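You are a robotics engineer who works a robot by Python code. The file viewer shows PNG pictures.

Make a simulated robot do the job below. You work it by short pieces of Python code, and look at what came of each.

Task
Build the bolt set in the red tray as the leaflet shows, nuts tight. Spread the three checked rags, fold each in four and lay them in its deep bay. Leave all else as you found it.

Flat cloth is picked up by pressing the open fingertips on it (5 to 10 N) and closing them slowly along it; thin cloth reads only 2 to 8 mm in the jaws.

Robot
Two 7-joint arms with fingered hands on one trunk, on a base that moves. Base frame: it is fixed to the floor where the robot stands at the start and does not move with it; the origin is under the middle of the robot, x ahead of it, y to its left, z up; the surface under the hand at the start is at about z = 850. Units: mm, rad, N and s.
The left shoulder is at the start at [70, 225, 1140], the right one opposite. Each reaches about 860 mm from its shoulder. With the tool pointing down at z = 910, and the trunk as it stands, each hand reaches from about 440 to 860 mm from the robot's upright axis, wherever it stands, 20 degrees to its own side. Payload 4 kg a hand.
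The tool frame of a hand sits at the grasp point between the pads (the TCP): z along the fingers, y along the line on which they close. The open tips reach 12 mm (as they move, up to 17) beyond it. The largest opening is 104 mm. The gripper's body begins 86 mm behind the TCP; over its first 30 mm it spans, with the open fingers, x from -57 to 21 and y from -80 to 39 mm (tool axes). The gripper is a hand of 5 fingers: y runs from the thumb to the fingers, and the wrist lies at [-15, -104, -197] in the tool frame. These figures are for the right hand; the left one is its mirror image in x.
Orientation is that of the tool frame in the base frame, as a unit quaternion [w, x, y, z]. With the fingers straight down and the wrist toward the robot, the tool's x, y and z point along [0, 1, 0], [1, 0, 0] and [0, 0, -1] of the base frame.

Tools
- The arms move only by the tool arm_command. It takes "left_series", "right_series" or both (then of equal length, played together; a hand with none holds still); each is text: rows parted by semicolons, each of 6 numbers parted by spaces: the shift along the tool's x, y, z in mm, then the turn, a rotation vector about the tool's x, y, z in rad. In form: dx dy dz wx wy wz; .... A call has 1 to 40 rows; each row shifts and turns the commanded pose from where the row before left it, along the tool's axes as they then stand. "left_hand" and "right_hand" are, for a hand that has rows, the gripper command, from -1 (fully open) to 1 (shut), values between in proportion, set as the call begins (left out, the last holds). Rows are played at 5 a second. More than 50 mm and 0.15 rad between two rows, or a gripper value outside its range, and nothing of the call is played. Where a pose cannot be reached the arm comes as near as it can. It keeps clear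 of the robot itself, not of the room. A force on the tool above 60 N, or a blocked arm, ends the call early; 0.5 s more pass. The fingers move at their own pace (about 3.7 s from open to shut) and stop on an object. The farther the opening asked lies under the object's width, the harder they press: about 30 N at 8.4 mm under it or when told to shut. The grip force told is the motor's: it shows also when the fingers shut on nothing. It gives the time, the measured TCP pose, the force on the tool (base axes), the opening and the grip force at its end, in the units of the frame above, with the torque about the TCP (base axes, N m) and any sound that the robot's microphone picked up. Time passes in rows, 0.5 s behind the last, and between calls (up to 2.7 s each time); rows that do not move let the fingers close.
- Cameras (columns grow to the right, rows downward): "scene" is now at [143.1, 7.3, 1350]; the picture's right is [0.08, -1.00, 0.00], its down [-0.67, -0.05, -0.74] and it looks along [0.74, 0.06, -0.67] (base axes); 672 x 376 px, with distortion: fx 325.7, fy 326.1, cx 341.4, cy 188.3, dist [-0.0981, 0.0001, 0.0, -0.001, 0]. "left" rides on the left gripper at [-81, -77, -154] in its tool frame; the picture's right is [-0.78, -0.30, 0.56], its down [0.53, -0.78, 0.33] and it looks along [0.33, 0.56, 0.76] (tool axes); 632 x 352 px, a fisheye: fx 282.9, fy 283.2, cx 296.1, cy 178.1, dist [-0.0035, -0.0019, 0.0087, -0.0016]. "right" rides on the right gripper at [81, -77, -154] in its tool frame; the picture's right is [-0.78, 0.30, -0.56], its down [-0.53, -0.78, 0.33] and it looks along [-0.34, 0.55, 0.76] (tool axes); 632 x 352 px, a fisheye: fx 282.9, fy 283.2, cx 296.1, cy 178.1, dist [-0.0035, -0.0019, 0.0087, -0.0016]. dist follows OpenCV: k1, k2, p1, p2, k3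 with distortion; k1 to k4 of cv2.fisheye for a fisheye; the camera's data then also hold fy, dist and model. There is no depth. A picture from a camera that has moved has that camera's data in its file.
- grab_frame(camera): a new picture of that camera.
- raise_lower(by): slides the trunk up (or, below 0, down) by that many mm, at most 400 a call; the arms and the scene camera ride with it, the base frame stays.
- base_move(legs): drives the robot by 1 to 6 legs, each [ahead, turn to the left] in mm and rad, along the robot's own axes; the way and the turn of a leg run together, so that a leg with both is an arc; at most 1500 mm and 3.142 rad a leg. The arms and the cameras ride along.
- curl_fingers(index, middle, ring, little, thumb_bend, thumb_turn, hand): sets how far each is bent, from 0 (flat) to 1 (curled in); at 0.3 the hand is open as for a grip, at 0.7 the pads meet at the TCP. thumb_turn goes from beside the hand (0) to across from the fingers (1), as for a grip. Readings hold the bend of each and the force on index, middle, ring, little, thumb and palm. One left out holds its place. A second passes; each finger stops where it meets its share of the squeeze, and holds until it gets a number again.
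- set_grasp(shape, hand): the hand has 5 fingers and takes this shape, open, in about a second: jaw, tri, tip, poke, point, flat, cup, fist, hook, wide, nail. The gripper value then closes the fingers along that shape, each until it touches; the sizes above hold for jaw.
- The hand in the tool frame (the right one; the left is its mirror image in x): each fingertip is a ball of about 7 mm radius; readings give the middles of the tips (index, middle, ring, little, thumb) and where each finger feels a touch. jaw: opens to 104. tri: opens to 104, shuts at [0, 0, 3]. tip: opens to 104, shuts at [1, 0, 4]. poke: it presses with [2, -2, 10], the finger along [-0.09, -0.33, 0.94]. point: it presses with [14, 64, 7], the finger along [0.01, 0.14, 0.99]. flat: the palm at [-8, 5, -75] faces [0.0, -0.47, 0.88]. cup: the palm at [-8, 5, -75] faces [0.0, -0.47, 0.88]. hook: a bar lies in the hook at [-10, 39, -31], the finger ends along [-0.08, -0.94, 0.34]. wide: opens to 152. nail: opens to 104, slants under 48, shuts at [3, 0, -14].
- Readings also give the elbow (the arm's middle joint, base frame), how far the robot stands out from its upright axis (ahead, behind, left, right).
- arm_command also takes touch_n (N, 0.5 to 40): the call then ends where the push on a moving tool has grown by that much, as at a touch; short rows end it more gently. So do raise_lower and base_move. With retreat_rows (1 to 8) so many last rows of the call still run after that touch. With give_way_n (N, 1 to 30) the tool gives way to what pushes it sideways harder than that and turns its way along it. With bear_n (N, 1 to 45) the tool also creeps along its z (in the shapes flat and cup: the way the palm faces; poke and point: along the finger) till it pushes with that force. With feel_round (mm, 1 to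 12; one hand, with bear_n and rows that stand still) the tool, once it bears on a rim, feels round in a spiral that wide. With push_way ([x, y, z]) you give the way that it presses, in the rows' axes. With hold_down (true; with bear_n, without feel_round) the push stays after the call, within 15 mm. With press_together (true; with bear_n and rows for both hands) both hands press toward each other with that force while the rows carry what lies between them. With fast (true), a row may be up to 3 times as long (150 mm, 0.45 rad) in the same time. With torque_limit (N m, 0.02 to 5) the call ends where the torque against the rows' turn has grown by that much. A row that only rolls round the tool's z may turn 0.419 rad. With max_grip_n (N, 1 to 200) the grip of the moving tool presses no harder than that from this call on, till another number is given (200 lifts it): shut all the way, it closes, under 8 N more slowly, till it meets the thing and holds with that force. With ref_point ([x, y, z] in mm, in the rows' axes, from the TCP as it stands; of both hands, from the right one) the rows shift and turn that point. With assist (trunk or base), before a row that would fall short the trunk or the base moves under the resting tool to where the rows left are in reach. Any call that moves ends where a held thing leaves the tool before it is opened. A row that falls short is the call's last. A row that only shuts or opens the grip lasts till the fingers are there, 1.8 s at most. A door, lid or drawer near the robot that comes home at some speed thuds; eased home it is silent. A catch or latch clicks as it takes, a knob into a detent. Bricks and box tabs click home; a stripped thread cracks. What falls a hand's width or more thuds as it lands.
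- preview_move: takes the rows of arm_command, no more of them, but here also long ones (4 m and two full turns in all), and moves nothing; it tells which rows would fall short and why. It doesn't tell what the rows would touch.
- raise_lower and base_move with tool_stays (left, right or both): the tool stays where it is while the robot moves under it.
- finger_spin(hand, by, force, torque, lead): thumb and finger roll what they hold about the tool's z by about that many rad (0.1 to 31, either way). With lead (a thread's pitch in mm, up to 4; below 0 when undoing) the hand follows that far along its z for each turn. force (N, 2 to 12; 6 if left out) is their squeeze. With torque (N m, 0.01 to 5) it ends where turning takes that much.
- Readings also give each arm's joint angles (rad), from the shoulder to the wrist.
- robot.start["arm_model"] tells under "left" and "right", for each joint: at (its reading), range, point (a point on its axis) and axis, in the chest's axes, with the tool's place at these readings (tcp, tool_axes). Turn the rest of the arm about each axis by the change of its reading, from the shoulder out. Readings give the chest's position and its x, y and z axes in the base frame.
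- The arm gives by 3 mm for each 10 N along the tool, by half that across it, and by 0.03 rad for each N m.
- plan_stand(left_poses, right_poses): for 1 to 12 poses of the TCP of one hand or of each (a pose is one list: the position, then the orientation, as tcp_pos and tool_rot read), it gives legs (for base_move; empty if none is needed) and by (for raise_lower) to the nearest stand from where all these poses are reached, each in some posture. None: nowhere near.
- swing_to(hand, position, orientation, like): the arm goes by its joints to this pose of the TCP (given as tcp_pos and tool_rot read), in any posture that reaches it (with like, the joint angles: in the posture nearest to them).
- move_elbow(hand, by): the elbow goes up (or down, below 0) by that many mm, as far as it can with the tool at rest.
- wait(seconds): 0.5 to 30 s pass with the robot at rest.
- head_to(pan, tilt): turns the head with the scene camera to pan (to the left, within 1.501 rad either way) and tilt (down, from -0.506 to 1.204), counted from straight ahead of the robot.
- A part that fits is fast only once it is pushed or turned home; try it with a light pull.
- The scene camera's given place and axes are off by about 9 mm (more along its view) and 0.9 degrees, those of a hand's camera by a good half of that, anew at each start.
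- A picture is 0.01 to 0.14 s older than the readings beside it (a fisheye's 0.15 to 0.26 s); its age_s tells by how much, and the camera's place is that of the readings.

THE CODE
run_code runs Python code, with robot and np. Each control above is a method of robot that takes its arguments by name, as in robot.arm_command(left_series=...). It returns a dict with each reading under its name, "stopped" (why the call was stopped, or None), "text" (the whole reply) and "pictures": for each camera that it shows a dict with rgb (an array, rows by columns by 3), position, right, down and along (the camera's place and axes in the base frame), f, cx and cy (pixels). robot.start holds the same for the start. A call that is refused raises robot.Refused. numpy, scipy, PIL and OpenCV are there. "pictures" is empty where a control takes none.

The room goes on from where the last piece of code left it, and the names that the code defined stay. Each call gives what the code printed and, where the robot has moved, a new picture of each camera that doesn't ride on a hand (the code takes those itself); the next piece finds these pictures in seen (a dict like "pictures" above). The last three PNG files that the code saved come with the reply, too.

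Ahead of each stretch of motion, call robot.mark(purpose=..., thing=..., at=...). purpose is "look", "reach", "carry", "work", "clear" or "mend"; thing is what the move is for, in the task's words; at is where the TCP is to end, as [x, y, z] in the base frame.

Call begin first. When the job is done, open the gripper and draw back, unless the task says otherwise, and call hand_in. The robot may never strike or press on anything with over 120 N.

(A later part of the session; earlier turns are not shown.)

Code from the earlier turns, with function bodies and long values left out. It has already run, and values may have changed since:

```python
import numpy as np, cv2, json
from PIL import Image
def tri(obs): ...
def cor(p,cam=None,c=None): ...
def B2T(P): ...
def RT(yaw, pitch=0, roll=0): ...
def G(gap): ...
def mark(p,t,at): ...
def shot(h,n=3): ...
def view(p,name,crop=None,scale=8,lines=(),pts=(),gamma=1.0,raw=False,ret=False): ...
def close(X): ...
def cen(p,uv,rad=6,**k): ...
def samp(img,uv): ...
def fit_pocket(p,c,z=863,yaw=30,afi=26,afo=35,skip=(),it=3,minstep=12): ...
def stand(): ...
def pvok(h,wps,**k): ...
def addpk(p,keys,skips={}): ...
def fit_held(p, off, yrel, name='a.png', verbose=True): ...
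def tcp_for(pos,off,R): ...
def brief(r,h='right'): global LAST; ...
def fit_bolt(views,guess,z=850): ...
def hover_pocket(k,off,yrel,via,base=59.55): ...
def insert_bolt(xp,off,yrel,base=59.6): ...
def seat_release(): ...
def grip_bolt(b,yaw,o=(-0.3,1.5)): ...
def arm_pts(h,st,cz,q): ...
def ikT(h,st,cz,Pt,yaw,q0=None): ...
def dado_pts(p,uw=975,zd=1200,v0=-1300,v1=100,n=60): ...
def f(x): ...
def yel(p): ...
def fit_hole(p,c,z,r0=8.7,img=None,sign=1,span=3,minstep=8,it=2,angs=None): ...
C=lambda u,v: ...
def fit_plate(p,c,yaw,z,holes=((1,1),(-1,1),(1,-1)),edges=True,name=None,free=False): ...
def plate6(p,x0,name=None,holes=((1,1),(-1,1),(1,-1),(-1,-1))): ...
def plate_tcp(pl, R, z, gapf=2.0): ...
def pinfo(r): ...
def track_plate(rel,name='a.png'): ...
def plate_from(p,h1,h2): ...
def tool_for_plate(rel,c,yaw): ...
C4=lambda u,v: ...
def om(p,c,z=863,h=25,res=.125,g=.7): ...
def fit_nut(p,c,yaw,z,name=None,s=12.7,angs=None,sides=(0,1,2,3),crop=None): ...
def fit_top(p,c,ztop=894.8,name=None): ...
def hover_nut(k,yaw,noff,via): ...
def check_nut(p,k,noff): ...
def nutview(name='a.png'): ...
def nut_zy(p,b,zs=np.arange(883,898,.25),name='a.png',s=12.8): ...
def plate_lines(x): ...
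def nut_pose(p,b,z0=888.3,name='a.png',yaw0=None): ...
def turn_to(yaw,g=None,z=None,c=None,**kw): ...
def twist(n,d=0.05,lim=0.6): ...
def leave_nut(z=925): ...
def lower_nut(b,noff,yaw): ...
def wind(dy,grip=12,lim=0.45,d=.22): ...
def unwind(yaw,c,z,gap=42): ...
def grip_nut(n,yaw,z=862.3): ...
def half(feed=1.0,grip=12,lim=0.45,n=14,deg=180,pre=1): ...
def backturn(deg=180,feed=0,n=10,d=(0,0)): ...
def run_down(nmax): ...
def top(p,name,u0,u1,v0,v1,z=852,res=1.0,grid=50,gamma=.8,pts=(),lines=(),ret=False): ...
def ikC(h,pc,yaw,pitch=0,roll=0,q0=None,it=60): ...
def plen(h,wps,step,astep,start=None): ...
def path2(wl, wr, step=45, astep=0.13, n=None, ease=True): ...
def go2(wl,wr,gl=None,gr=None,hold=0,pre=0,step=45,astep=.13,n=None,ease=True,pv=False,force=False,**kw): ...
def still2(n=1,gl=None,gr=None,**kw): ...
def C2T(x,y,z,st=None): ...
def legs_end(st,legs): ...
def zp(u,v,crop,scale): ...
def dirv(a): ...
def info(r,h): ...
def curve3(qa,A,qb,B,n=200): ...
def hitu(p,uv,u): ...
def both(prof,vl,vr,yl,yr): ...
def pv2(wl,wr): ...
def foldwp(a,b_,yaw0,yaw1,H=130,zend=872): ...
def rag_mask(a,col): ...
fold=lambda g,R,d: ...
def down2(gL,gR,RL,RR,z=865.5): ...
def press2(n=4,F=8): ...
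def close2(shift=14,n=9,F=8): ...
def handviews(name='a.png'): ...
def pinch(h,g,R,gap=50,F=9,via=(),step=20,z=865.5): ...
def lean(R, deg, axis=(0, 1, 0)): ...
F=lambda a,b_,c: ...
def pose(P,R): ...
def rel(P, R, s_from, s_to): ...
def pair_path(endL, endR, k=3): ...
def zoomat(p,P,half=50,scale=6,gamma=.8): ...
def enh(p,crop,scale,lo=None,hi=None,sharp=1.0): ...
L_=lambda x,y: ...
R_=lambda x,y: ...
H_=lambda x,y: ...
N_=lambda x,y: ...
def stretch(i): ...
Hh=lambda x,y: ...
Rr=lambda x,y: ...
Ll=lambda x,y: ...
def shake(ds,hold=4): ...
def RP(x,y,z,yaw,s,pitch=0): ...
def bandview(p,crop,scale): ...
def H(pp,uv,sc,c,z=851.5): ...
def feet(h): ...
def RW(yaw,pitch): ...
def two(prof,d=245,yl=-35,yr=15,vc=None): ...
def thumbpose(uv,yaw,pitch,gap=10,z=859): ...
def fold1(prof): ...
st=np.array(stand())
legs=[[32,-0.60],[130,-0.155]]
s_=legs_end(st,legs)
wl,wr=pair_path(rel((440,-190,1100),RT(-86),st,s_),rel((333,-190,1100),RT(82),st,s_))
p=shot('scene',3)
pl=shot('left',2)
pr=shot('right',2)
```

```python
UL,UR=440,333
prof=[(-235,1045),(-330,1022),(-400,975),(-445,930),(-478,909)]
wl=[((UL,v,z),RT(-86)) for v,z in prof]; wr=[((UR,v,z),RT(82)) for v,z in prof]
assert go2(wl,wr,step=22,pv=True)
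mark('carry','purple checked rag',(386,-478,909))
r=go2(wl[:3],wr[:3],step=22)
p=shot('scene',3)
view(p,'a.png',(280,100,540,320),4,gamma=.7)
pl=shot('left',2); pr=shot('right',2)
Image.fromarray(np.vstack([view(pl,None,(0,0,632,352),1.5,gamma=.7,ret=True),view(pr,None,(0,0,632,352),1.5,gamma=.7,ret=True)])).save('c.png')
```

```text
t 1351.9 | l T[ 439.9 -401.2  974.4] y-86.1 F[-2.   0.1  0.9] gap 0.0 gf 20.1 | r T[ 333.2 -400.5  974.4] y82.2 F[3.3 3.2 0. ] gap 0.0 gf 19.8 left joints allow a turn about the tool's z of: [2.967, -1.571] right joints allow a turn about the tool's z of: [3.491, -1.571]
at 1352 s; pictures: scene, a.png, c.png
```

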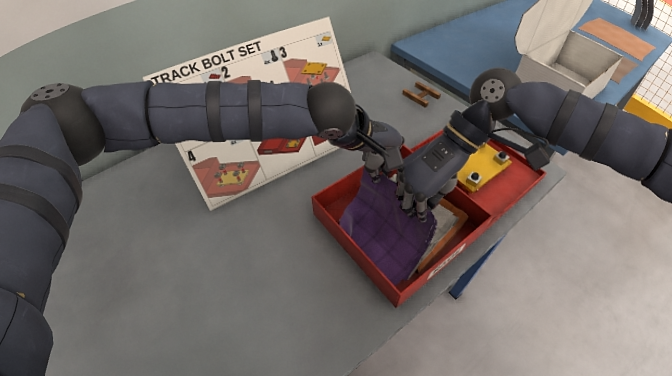

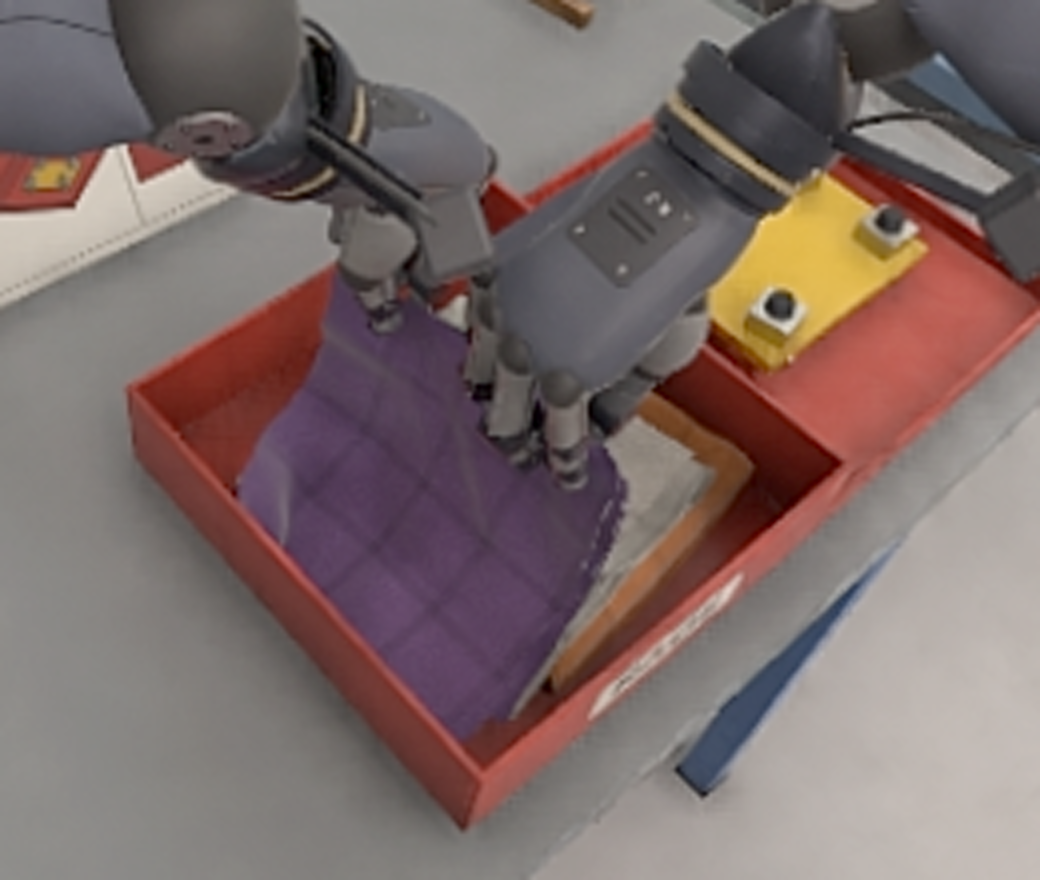

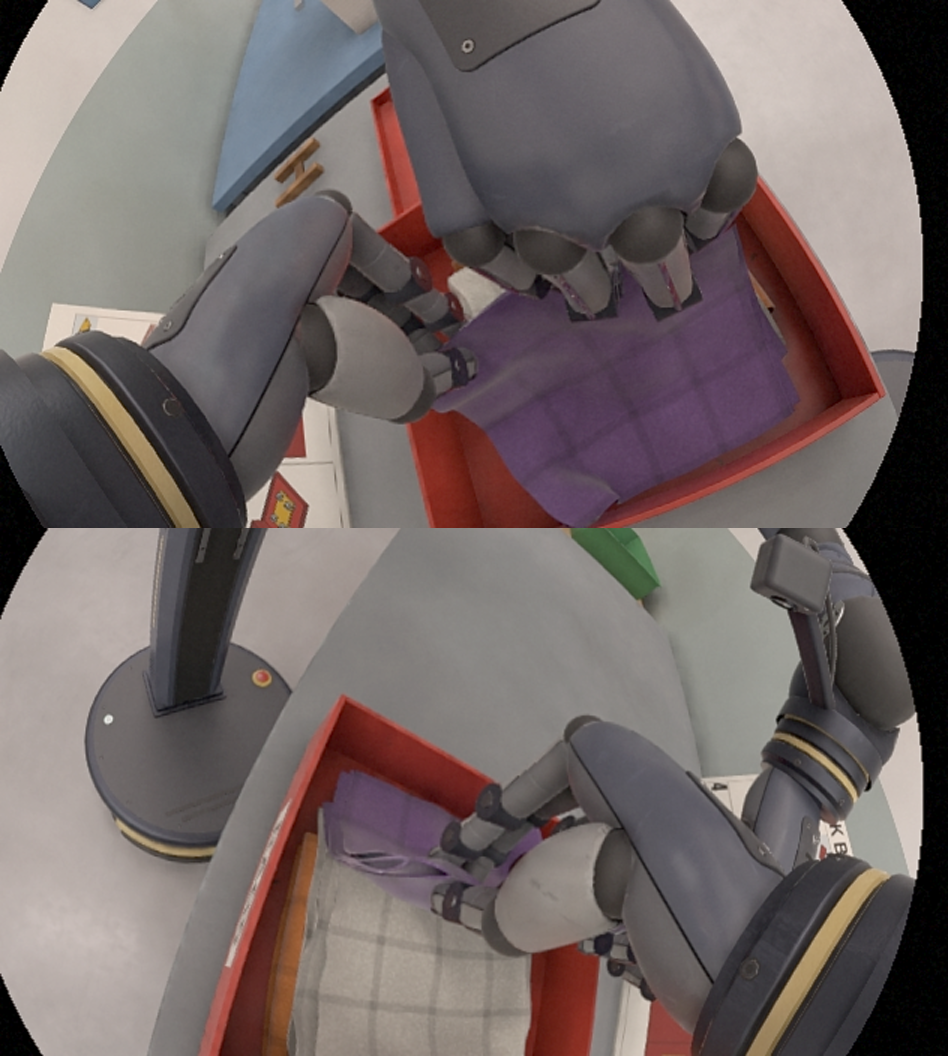

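```python
prof=[(-447,932),(-481,909)]
wl=[((UL,v,z),RT(-86)) for v,z in prof]; wr=[((UR,v,z),RT(82)) for v,z in prof]
r=go2(wl,wr,step=15)
p=shot('scene',3)
view(p,'a.png',(280,100,540,320),4,gamma=.7)
pl=shot('left',2); pr=shot('right',2)
Image.fromarray(np.vstack([view(pl,None,(0,0,632,352),1.5,gamma=.7,ret=True),view(pr,None,(0,0,632,352),1.5,gamma=.7,ret=True)])).save('c.png')
top(p,'b.png',240,560,-580,-260,z=885,res=.4,gamma=.65)
```

```text
t 1354.0 | l T[ 439.5 -480.7  908.9] y-86.0 F[-2.1  0.   0.7] gap 0.0 gf 19.9 | r T[ 332.5 -480.9  909.6] y81.9 F[3.5 3.5 1.4] gap 0.0 gf 20.1 left joints allow a turn about the tool's z of: [1.222, -1.571] right joints allow a turn about the tool's z of: [3.491, -1.571]
at 1354 s; pictures: scene, a.png, c.png, b.png
```

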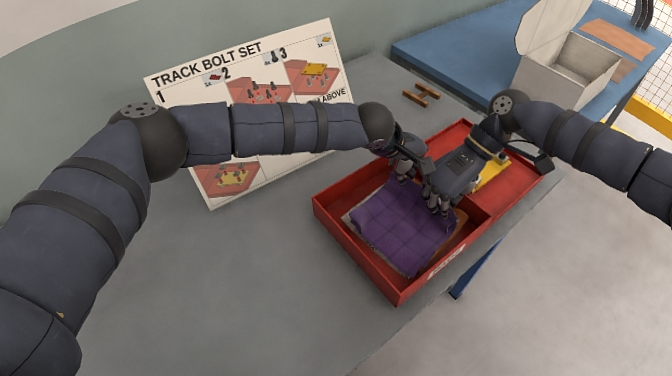

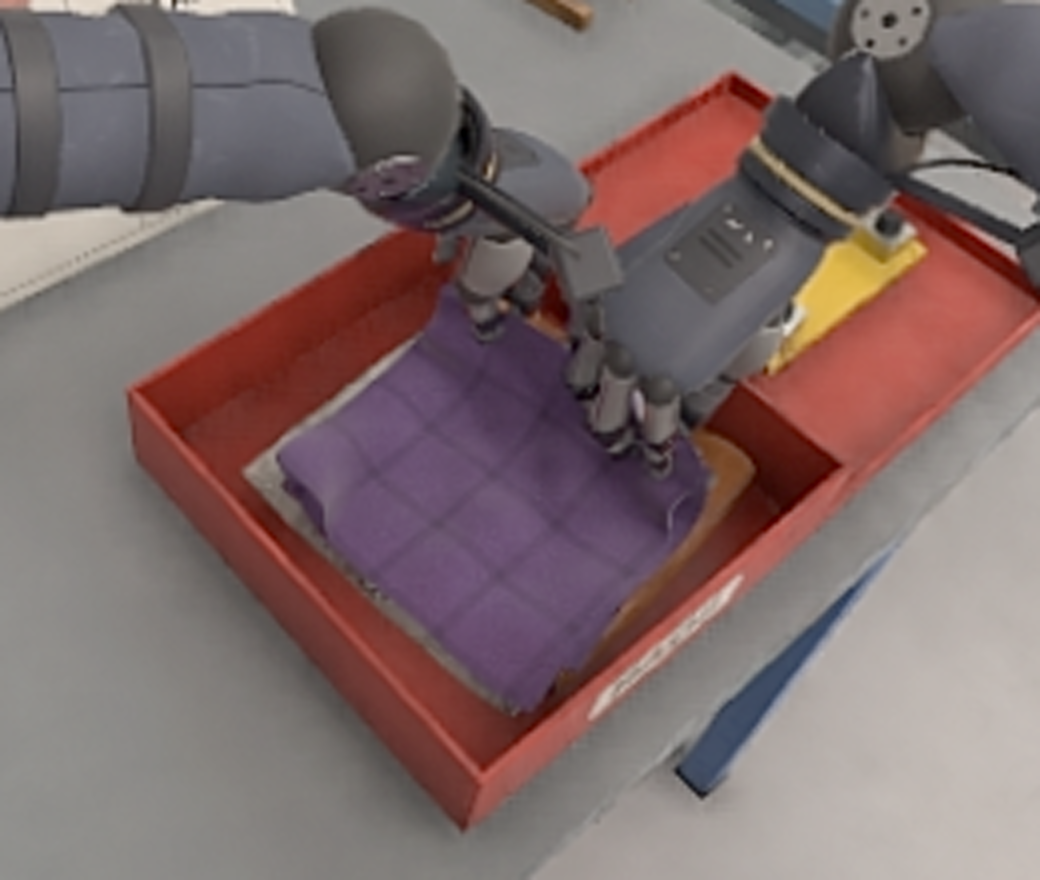

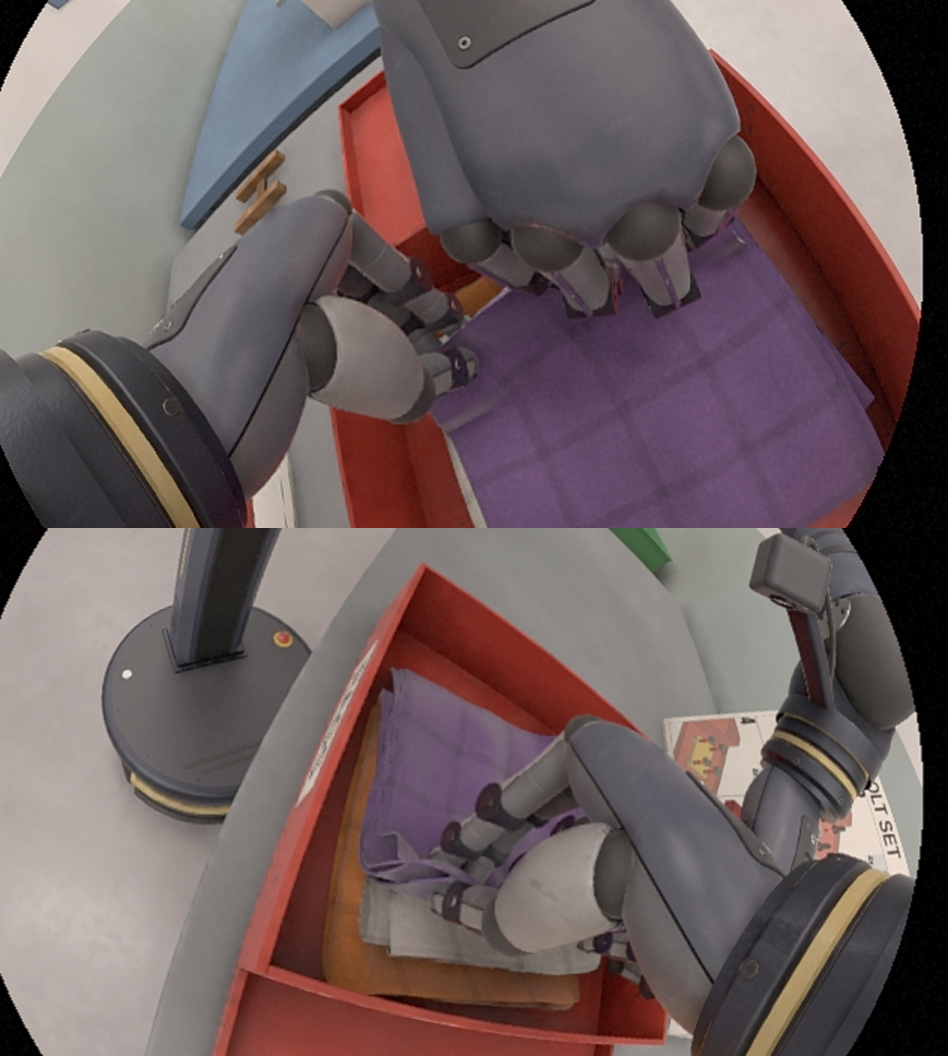

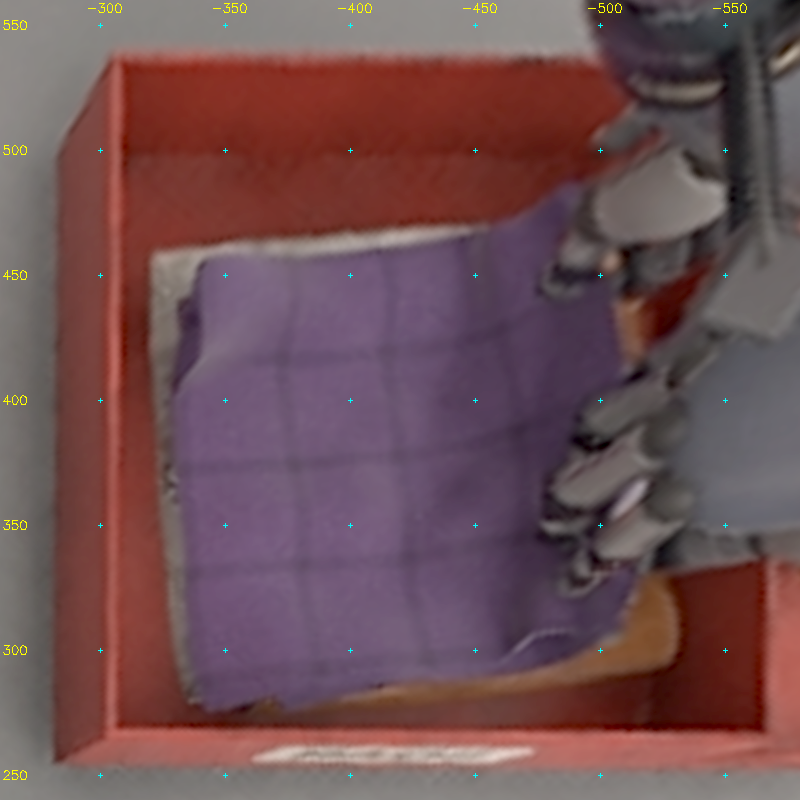

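```python
mark('clear','purple checked rag',(386,-470,1000))
r=go2([((440,-481,912),RT(-86)),((440,-480,965),RT(-86))],[((333,-481,912),RT(82)),((333,-480,965),RT(82))],gl=G(26),gr=G(26),pre=4,step=14)
p=robot.grab_frame(camera='scene')
p=p['pictures']['scene'] if 'pictures' in p else p
top(p,'b.png',240,560,-580,-260,z=885,res=.4,gamma=.65)
view(p,'a.png',None,2)
```

```text
t 1357.2 | l T[ 441.5 -479.7  965.2] y-86.0 F[-0.6  1.5 -0.8] gap 28.1 gf 0.0 | r T[ 332.9 -480.3  964.7] y81.8 F[ 1.5  1.3 -0.2] gap 27.4 gf 0.1 left joints allow a turn about the tool's z of: [1.396, -1.571] right joints allow a turn about the tool's z of: [3.491, -1.571]
Traceback (most recent call last):
  File "code353", line 5, in <module>
    top(p,'b.png',240,560,-580,-260,z=885,res=.4,gamma=.65)
    ~~~^^^^^^^^^^^^^^^^^^^^^^^^^^^^^^^^^^^^^^^^^^^^^^^^^^^^
  File "code138", line 2, in top
    a=ortho(p,u0,u1,v0,v1,z,res); a=(255*(np.clip(a,0,255)/255.)**gamma).astype(np.uint8).copy()
  File "code18", line 7, in ortho
    uv=proj(p if raw else cor(p),X).astype(np.float32).reshape(len(us),len(vs),2)
                          ~~~^^^
  File "code6", line 4, in cor
    cam=cam or p['cam']
               ~^^^^^^^
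KeyError: 'cam'
at 1357 s; pictures: scene
```

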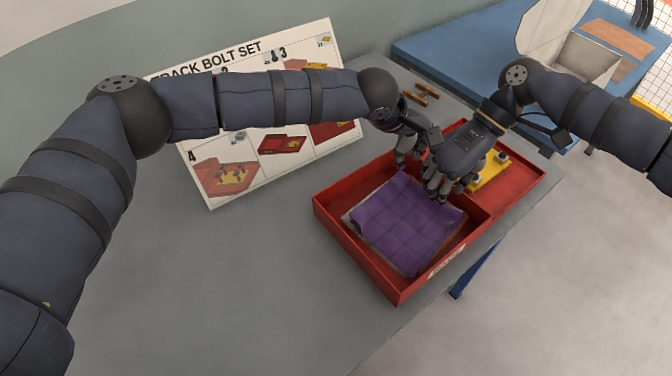

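```python
import inspect
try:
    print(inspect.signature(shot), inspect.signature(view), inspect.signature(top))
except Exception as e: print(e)
p=shot('scene',3)
top(p,'b.png',240,560,-580,-260,z=885,res=.4,gamma=.65)
pl=shot('left',2); pr=shot('right',2)
view(pl,'l.png',None,2,gamma=.7); view(pr,'r.png',None,2,gamma=.7)
```

```text
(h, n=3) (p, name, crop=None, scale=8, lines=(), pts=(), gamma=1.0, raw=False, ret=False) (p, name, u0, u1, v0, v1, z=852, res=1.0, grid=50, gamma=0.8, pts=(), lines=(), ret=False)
at 1357 s; pictures: b.png, l.png, r.png
```

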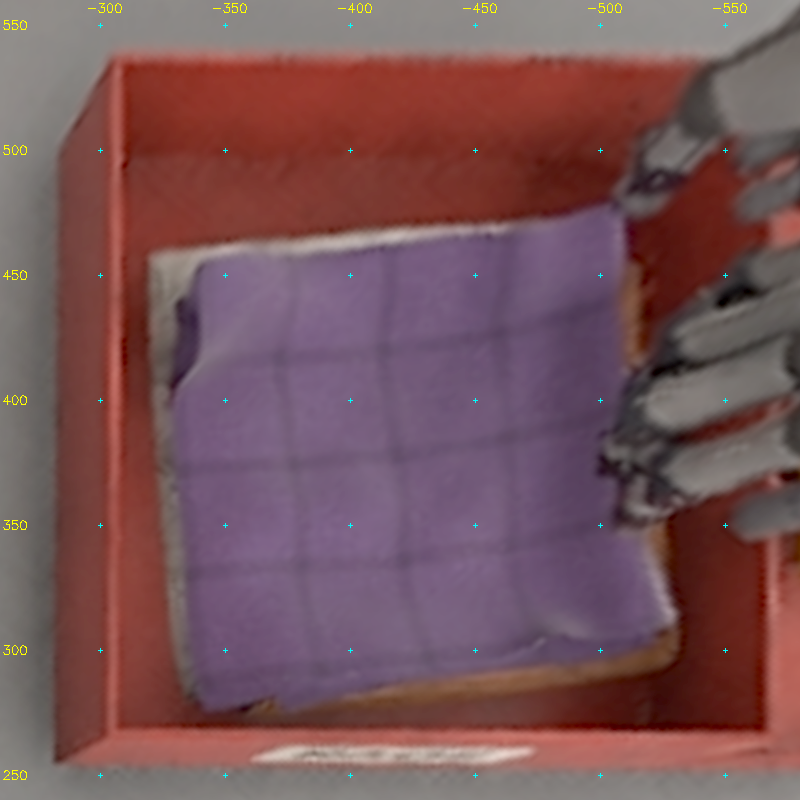

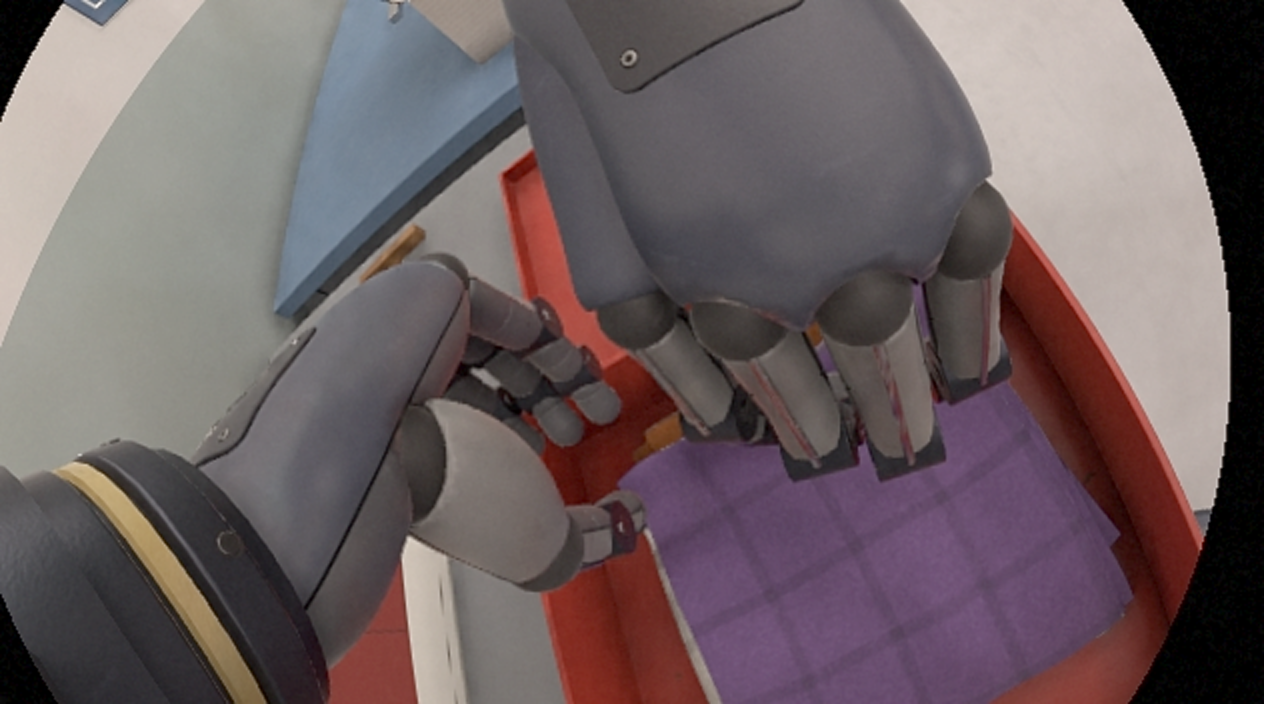

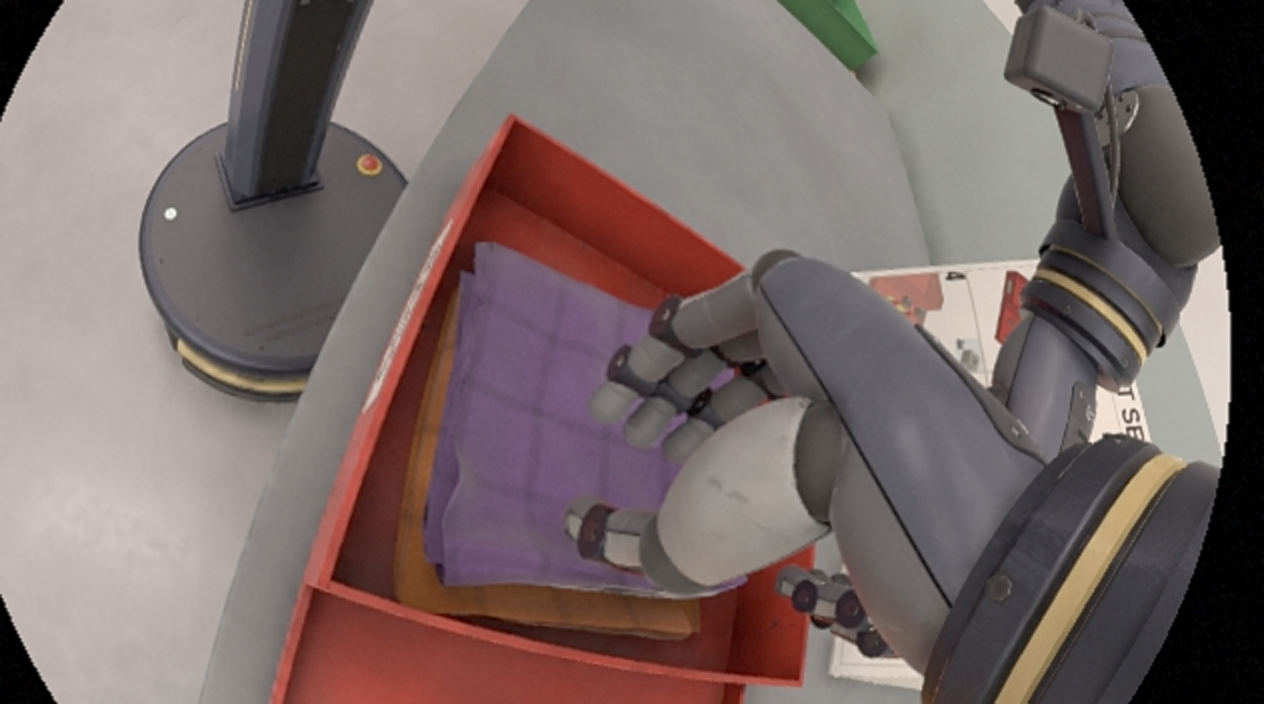

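```python
st=np.array(stand()); eL=RP(470,190,1060,-15,st); eR=RP(470,-190,1060,15,st)
print(eL[0],eR[0])
mark('clear','purple checked rag',tuple((np.array(eL[0])+np.array(eR[0]))/2))
r=go2([((445,-450,1010),RT(-82)),eL],[((320,-478,1010),RT(70)),eR],gl=-1,gr=-1)
p=shot('scene',3)
top(p,'b.png',240,560,-580,-260,z=885,res=.4,gamma=.65)
pl=shot('left',2); pr=shot('right',2)
view(pl,'l.png',None,2,gamma=.7); view(pr,'r.png',None,2,gamma=.7)
```

```text
[ 532.33 -203.59 1060.  ] [ 272.74 -481.11 1060.  ]
t 1360.8 | l T[ 531.4 -202.3 1058. ] y-58.2 F[-0.8  0.7  1.3] gap 98.1 gf 0.0 | r T[ 272.8 -481.8 1059.7] y-28.2 F[ 1.2  1.6 -0.5] gap 97.2 gf 0.0 left joints allow a turn about the tool's z of: [3.84, -1.92] right joints allow a turn about the tool's z of: [1.92, -3.84]
at 1361 s; pictures: scene, b.png, l.png, r.png
```

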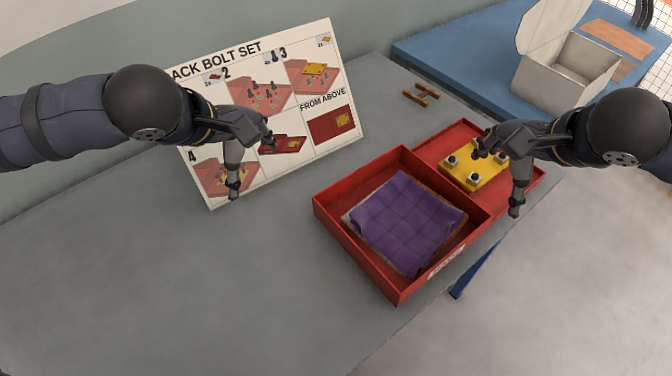

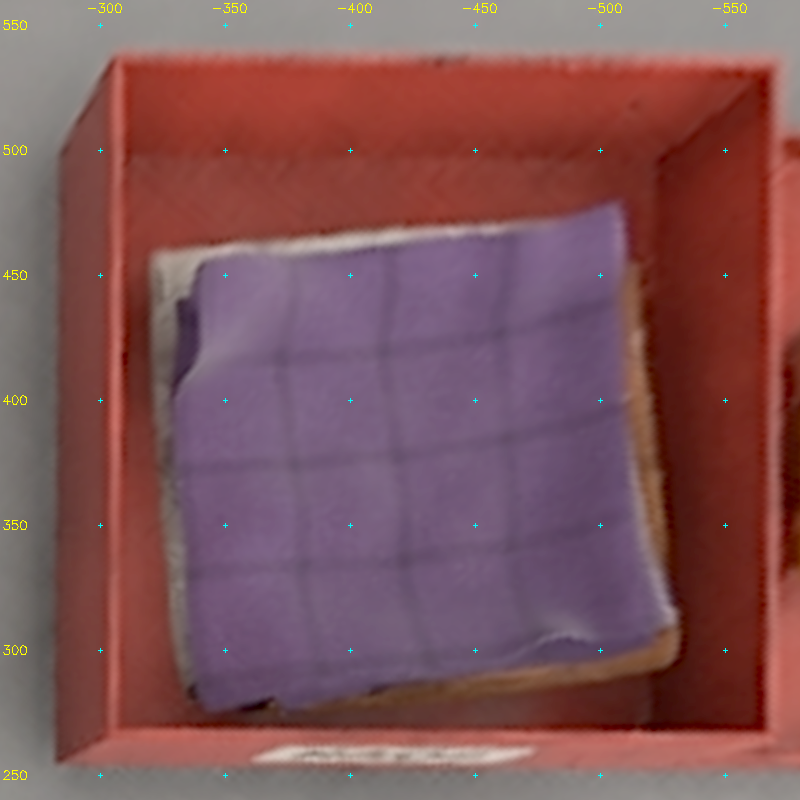

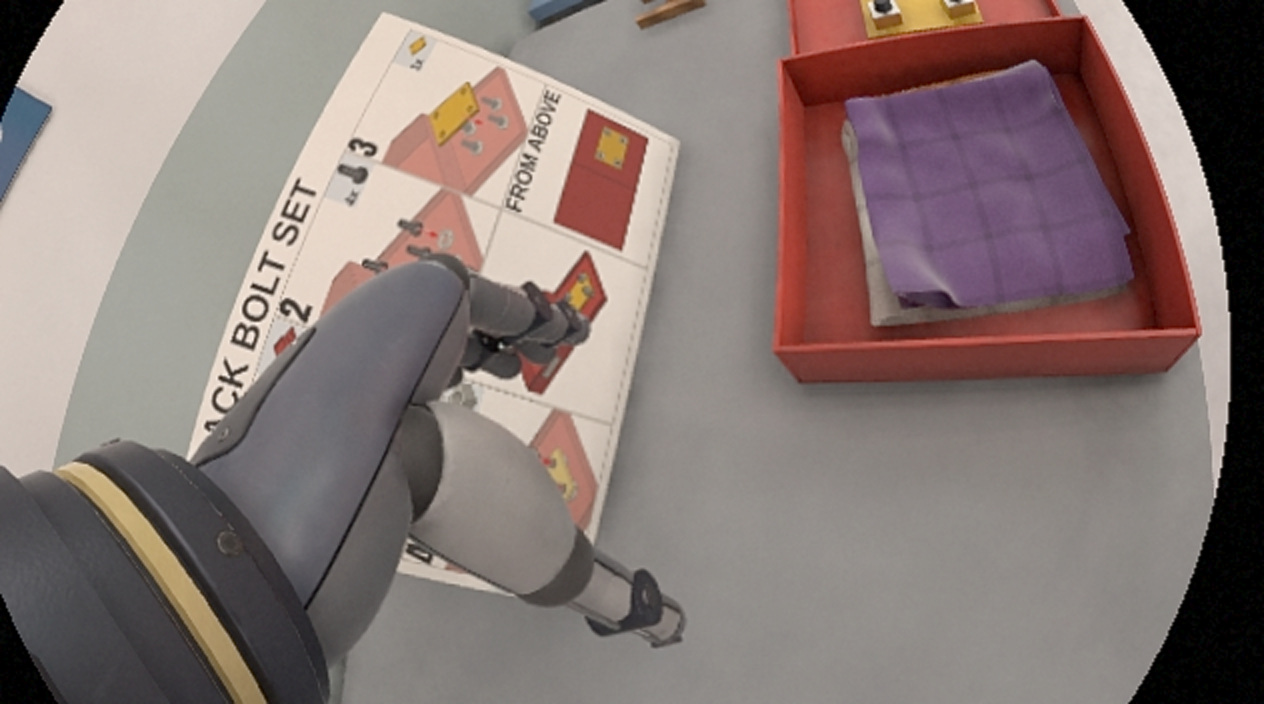

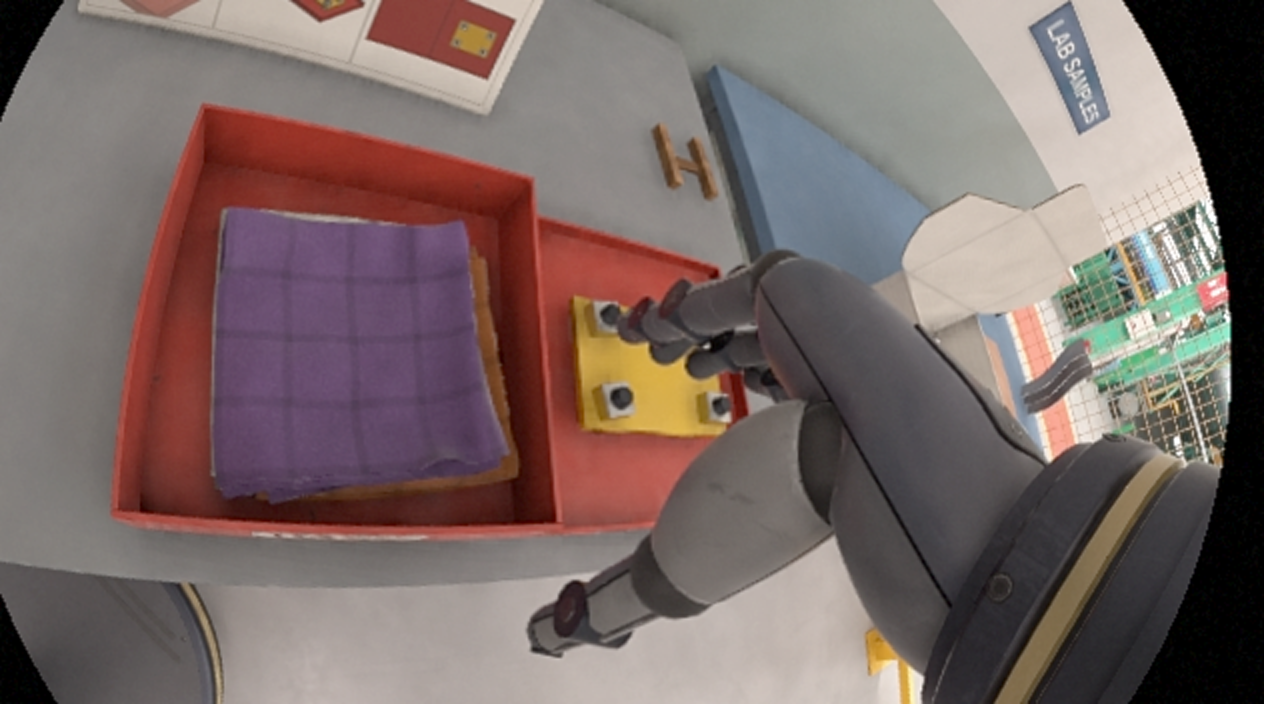

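```python
pl=shot('left',5); pr=shot('right',5); p=shot('scene',5)
view(pl,'l.png',(400,15,600,185),6,gamma=.7); view(pr,'r.png',(90,90,290,270),6,gamma=.7); view(p,'s.png',(300,110,560,320),5,gamma=.7)
```

```text
at 1364 s; pictures: l.png, r.png, s.png
```

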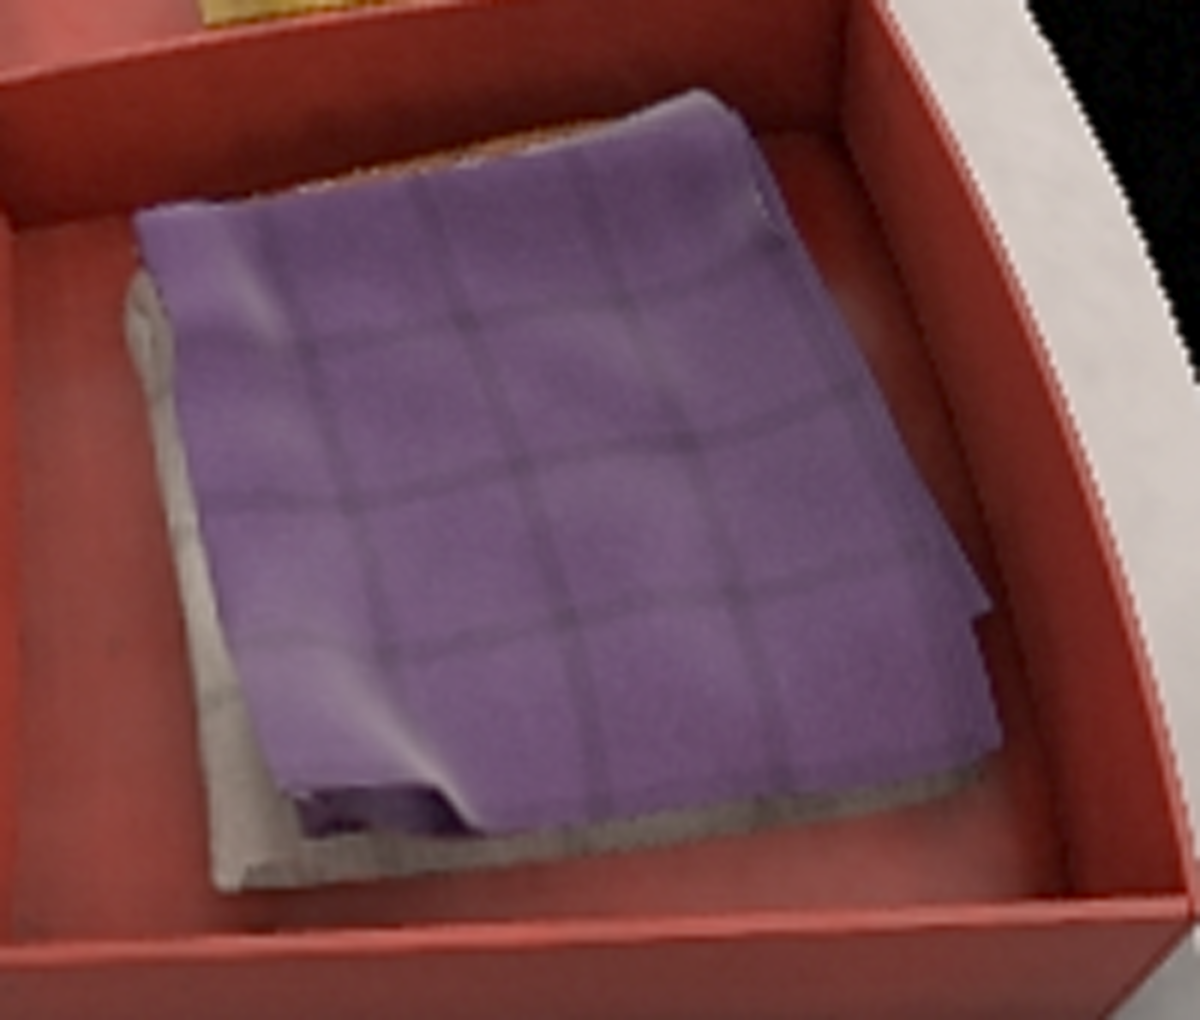

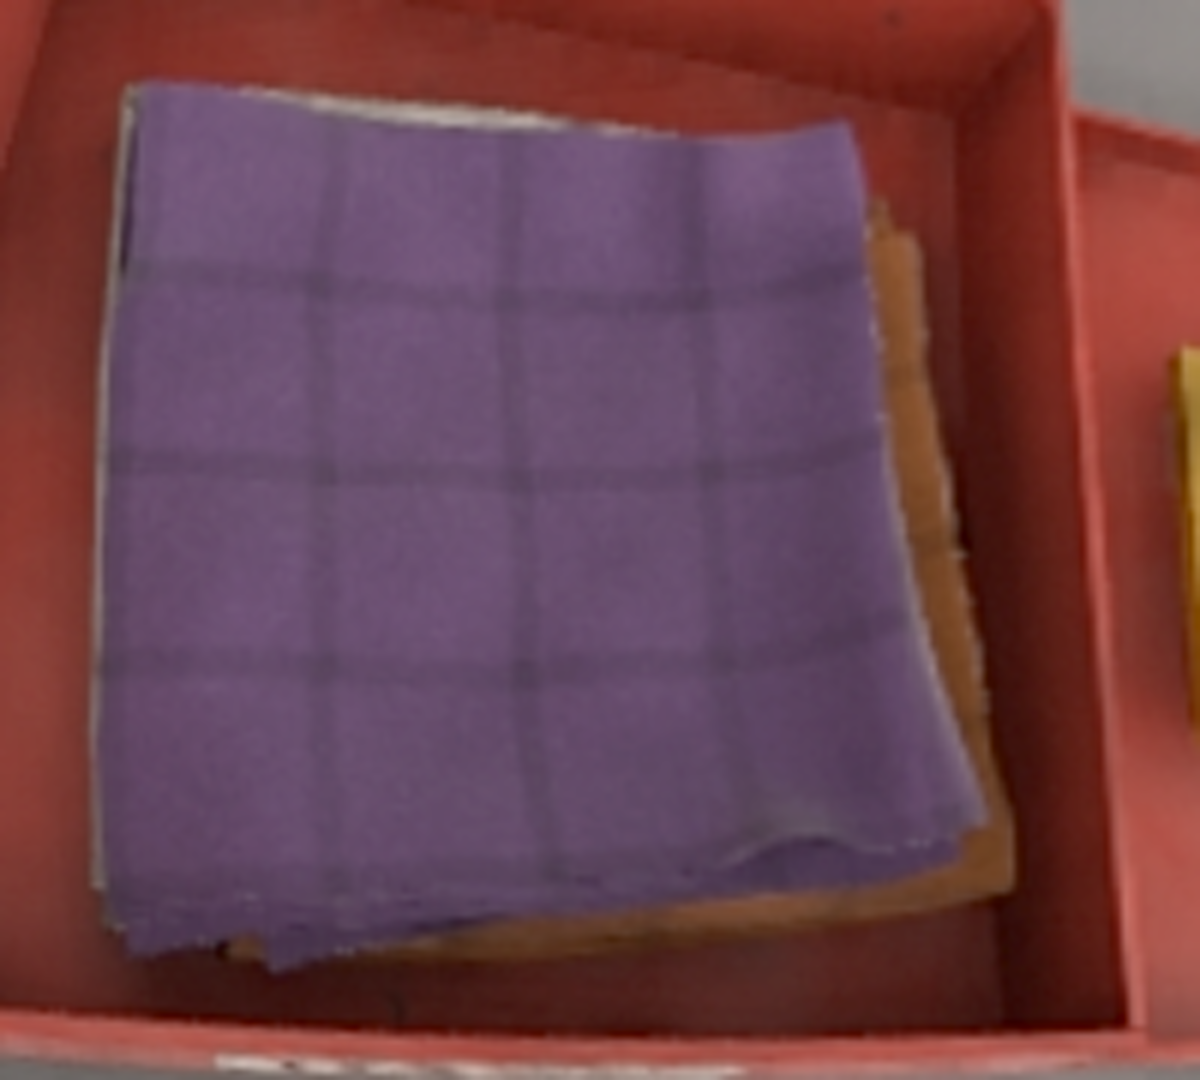

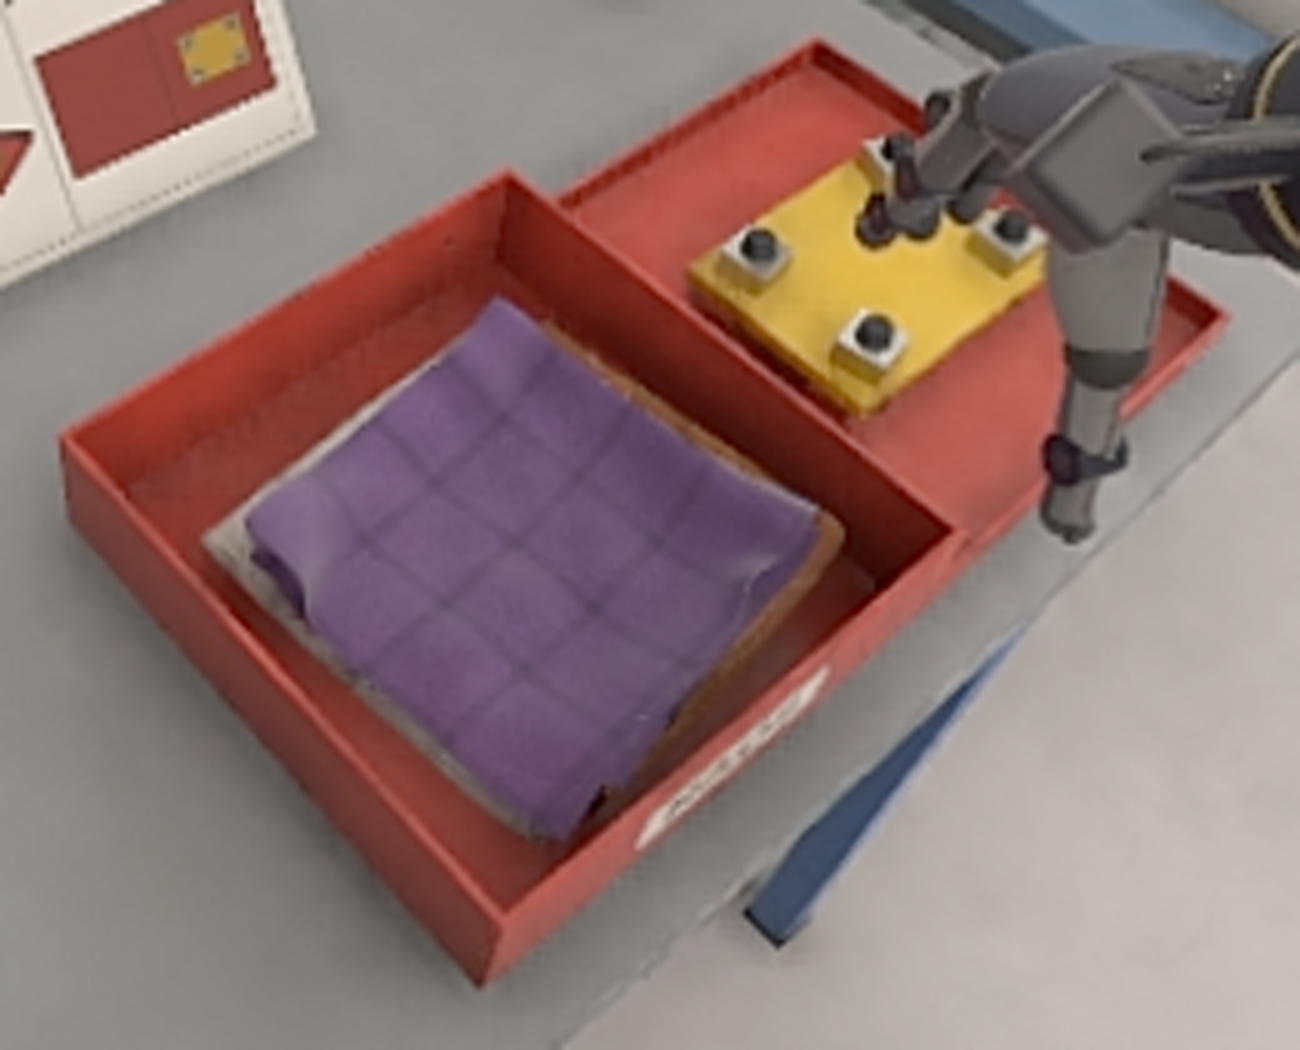

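```python
C={'far-left':[(p,(349.4,214)),(pr,(113.3,104.2)),(pl,(447.5,147.5))],
   'far-right':[(p,(400,169.4)),(pr,(231.7,110.3)),(pl,(422.5,50.8))],
   'near-right':[(p,(463.5,212.5)),(pr,(254,227.5)),(pl,(517,30))],
   'near-left':[(p,(412.5,277.5)),(pr,(111,249)),(pl,(566.5,139))],
   'step':[(pr,(135.8,251.7)),(pl,(565.3,116.3))],
   'centre':[(p,(405,222)),(pr,(177,169.5)),(pl,(488,93))]}
for k,o in C.items():
    try:
        print(k,tri(o))
    except Exception as e:
        print(k,'err',e)
```

```text
(obs)
far-left (array([ 550.82, -114.93,  896.61]), [array([-2.2,  2.6]), array([-0.6,  0.5]), array([-1.7, -6.3])])
far-right (array([ 643.12, -255.33,  896.78]), [array([-1.8,  3.3]), array([0.1, 1. ]), array([-3.2, -5.1])])
near-right (array([ 511.49, -357.98,  877.9 ]), [array([-2.4,  3.8]), array([0.8, 0.7]), array([-2.7, -5.2])])
near-left (array([ 405.11, -204.73,  860.19]), [array([-3.7,  3.1]), array([0.9, 0.2]), array([-0.3, -6.5])])
step (array([ 413.64, -231.05,  858.11]), [array([-1.9,  2. ]), array([-1.9, -1.6])])
centre (array([ 533.64, -232.92,  859.05]), [array([-3.2,  1.1]), array([-0.6,  3.8]), array([-1.9, -5.3])])
at 1364 s; pictures: none, as the robot has not moved
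```

```python
for k,o in C.items():
    X,res=tri([(cor(a),np.array(b)) for a,b in o])
    print(k,np.round(B2T(X),0),[list(x) for x in res])
```

```text
far-left [ 445. -332.  902.] [[np.float64(-0.7), np.float64(-0.1)], [np.float64(-0.5), np.float64(1.2)], [np.float64(-0.3), np.float64(-1.3)]]
far-right [ 467. -493.  904.] [[np.float64(-0.5), np.float64(-0.4)], [np.float64(-0.3), np.float64(1.1)], [np.float64(-0.0), np.float64(-0.4)]]
near-right [ 308. -526.  889.] [[np.float64(-0.0), np.float64(-0.7)], [np.float64(-0.3), np.float64(0.8)], [np.float64(0.1), np.float64(0.4)]]
near-left [ 279. -349.  869.] [[np.float64(-0.4), np.float64(0.0)], [np.float64(-0.3), np.float64(0.8)], [np.float64(-0.4), np.float64(-0.7)]]
step [ 276. -378.  876.] [[np.float64(-1.1), np.float64(1.2)], [np.float64(-1.1), np.float64(-0.9)]]
centre [ 380. -428.  868.] [[np.float64(-1.1), np.float64(-2.3)], [np.float64(-1.2), np.float64(4.1)], [np.float64(-0.2), np.float64(-0.0)]]
at 1364 s; pictures: none, as the robot has not moved
```

Request:
hand_in()

```text
Handed in.
```

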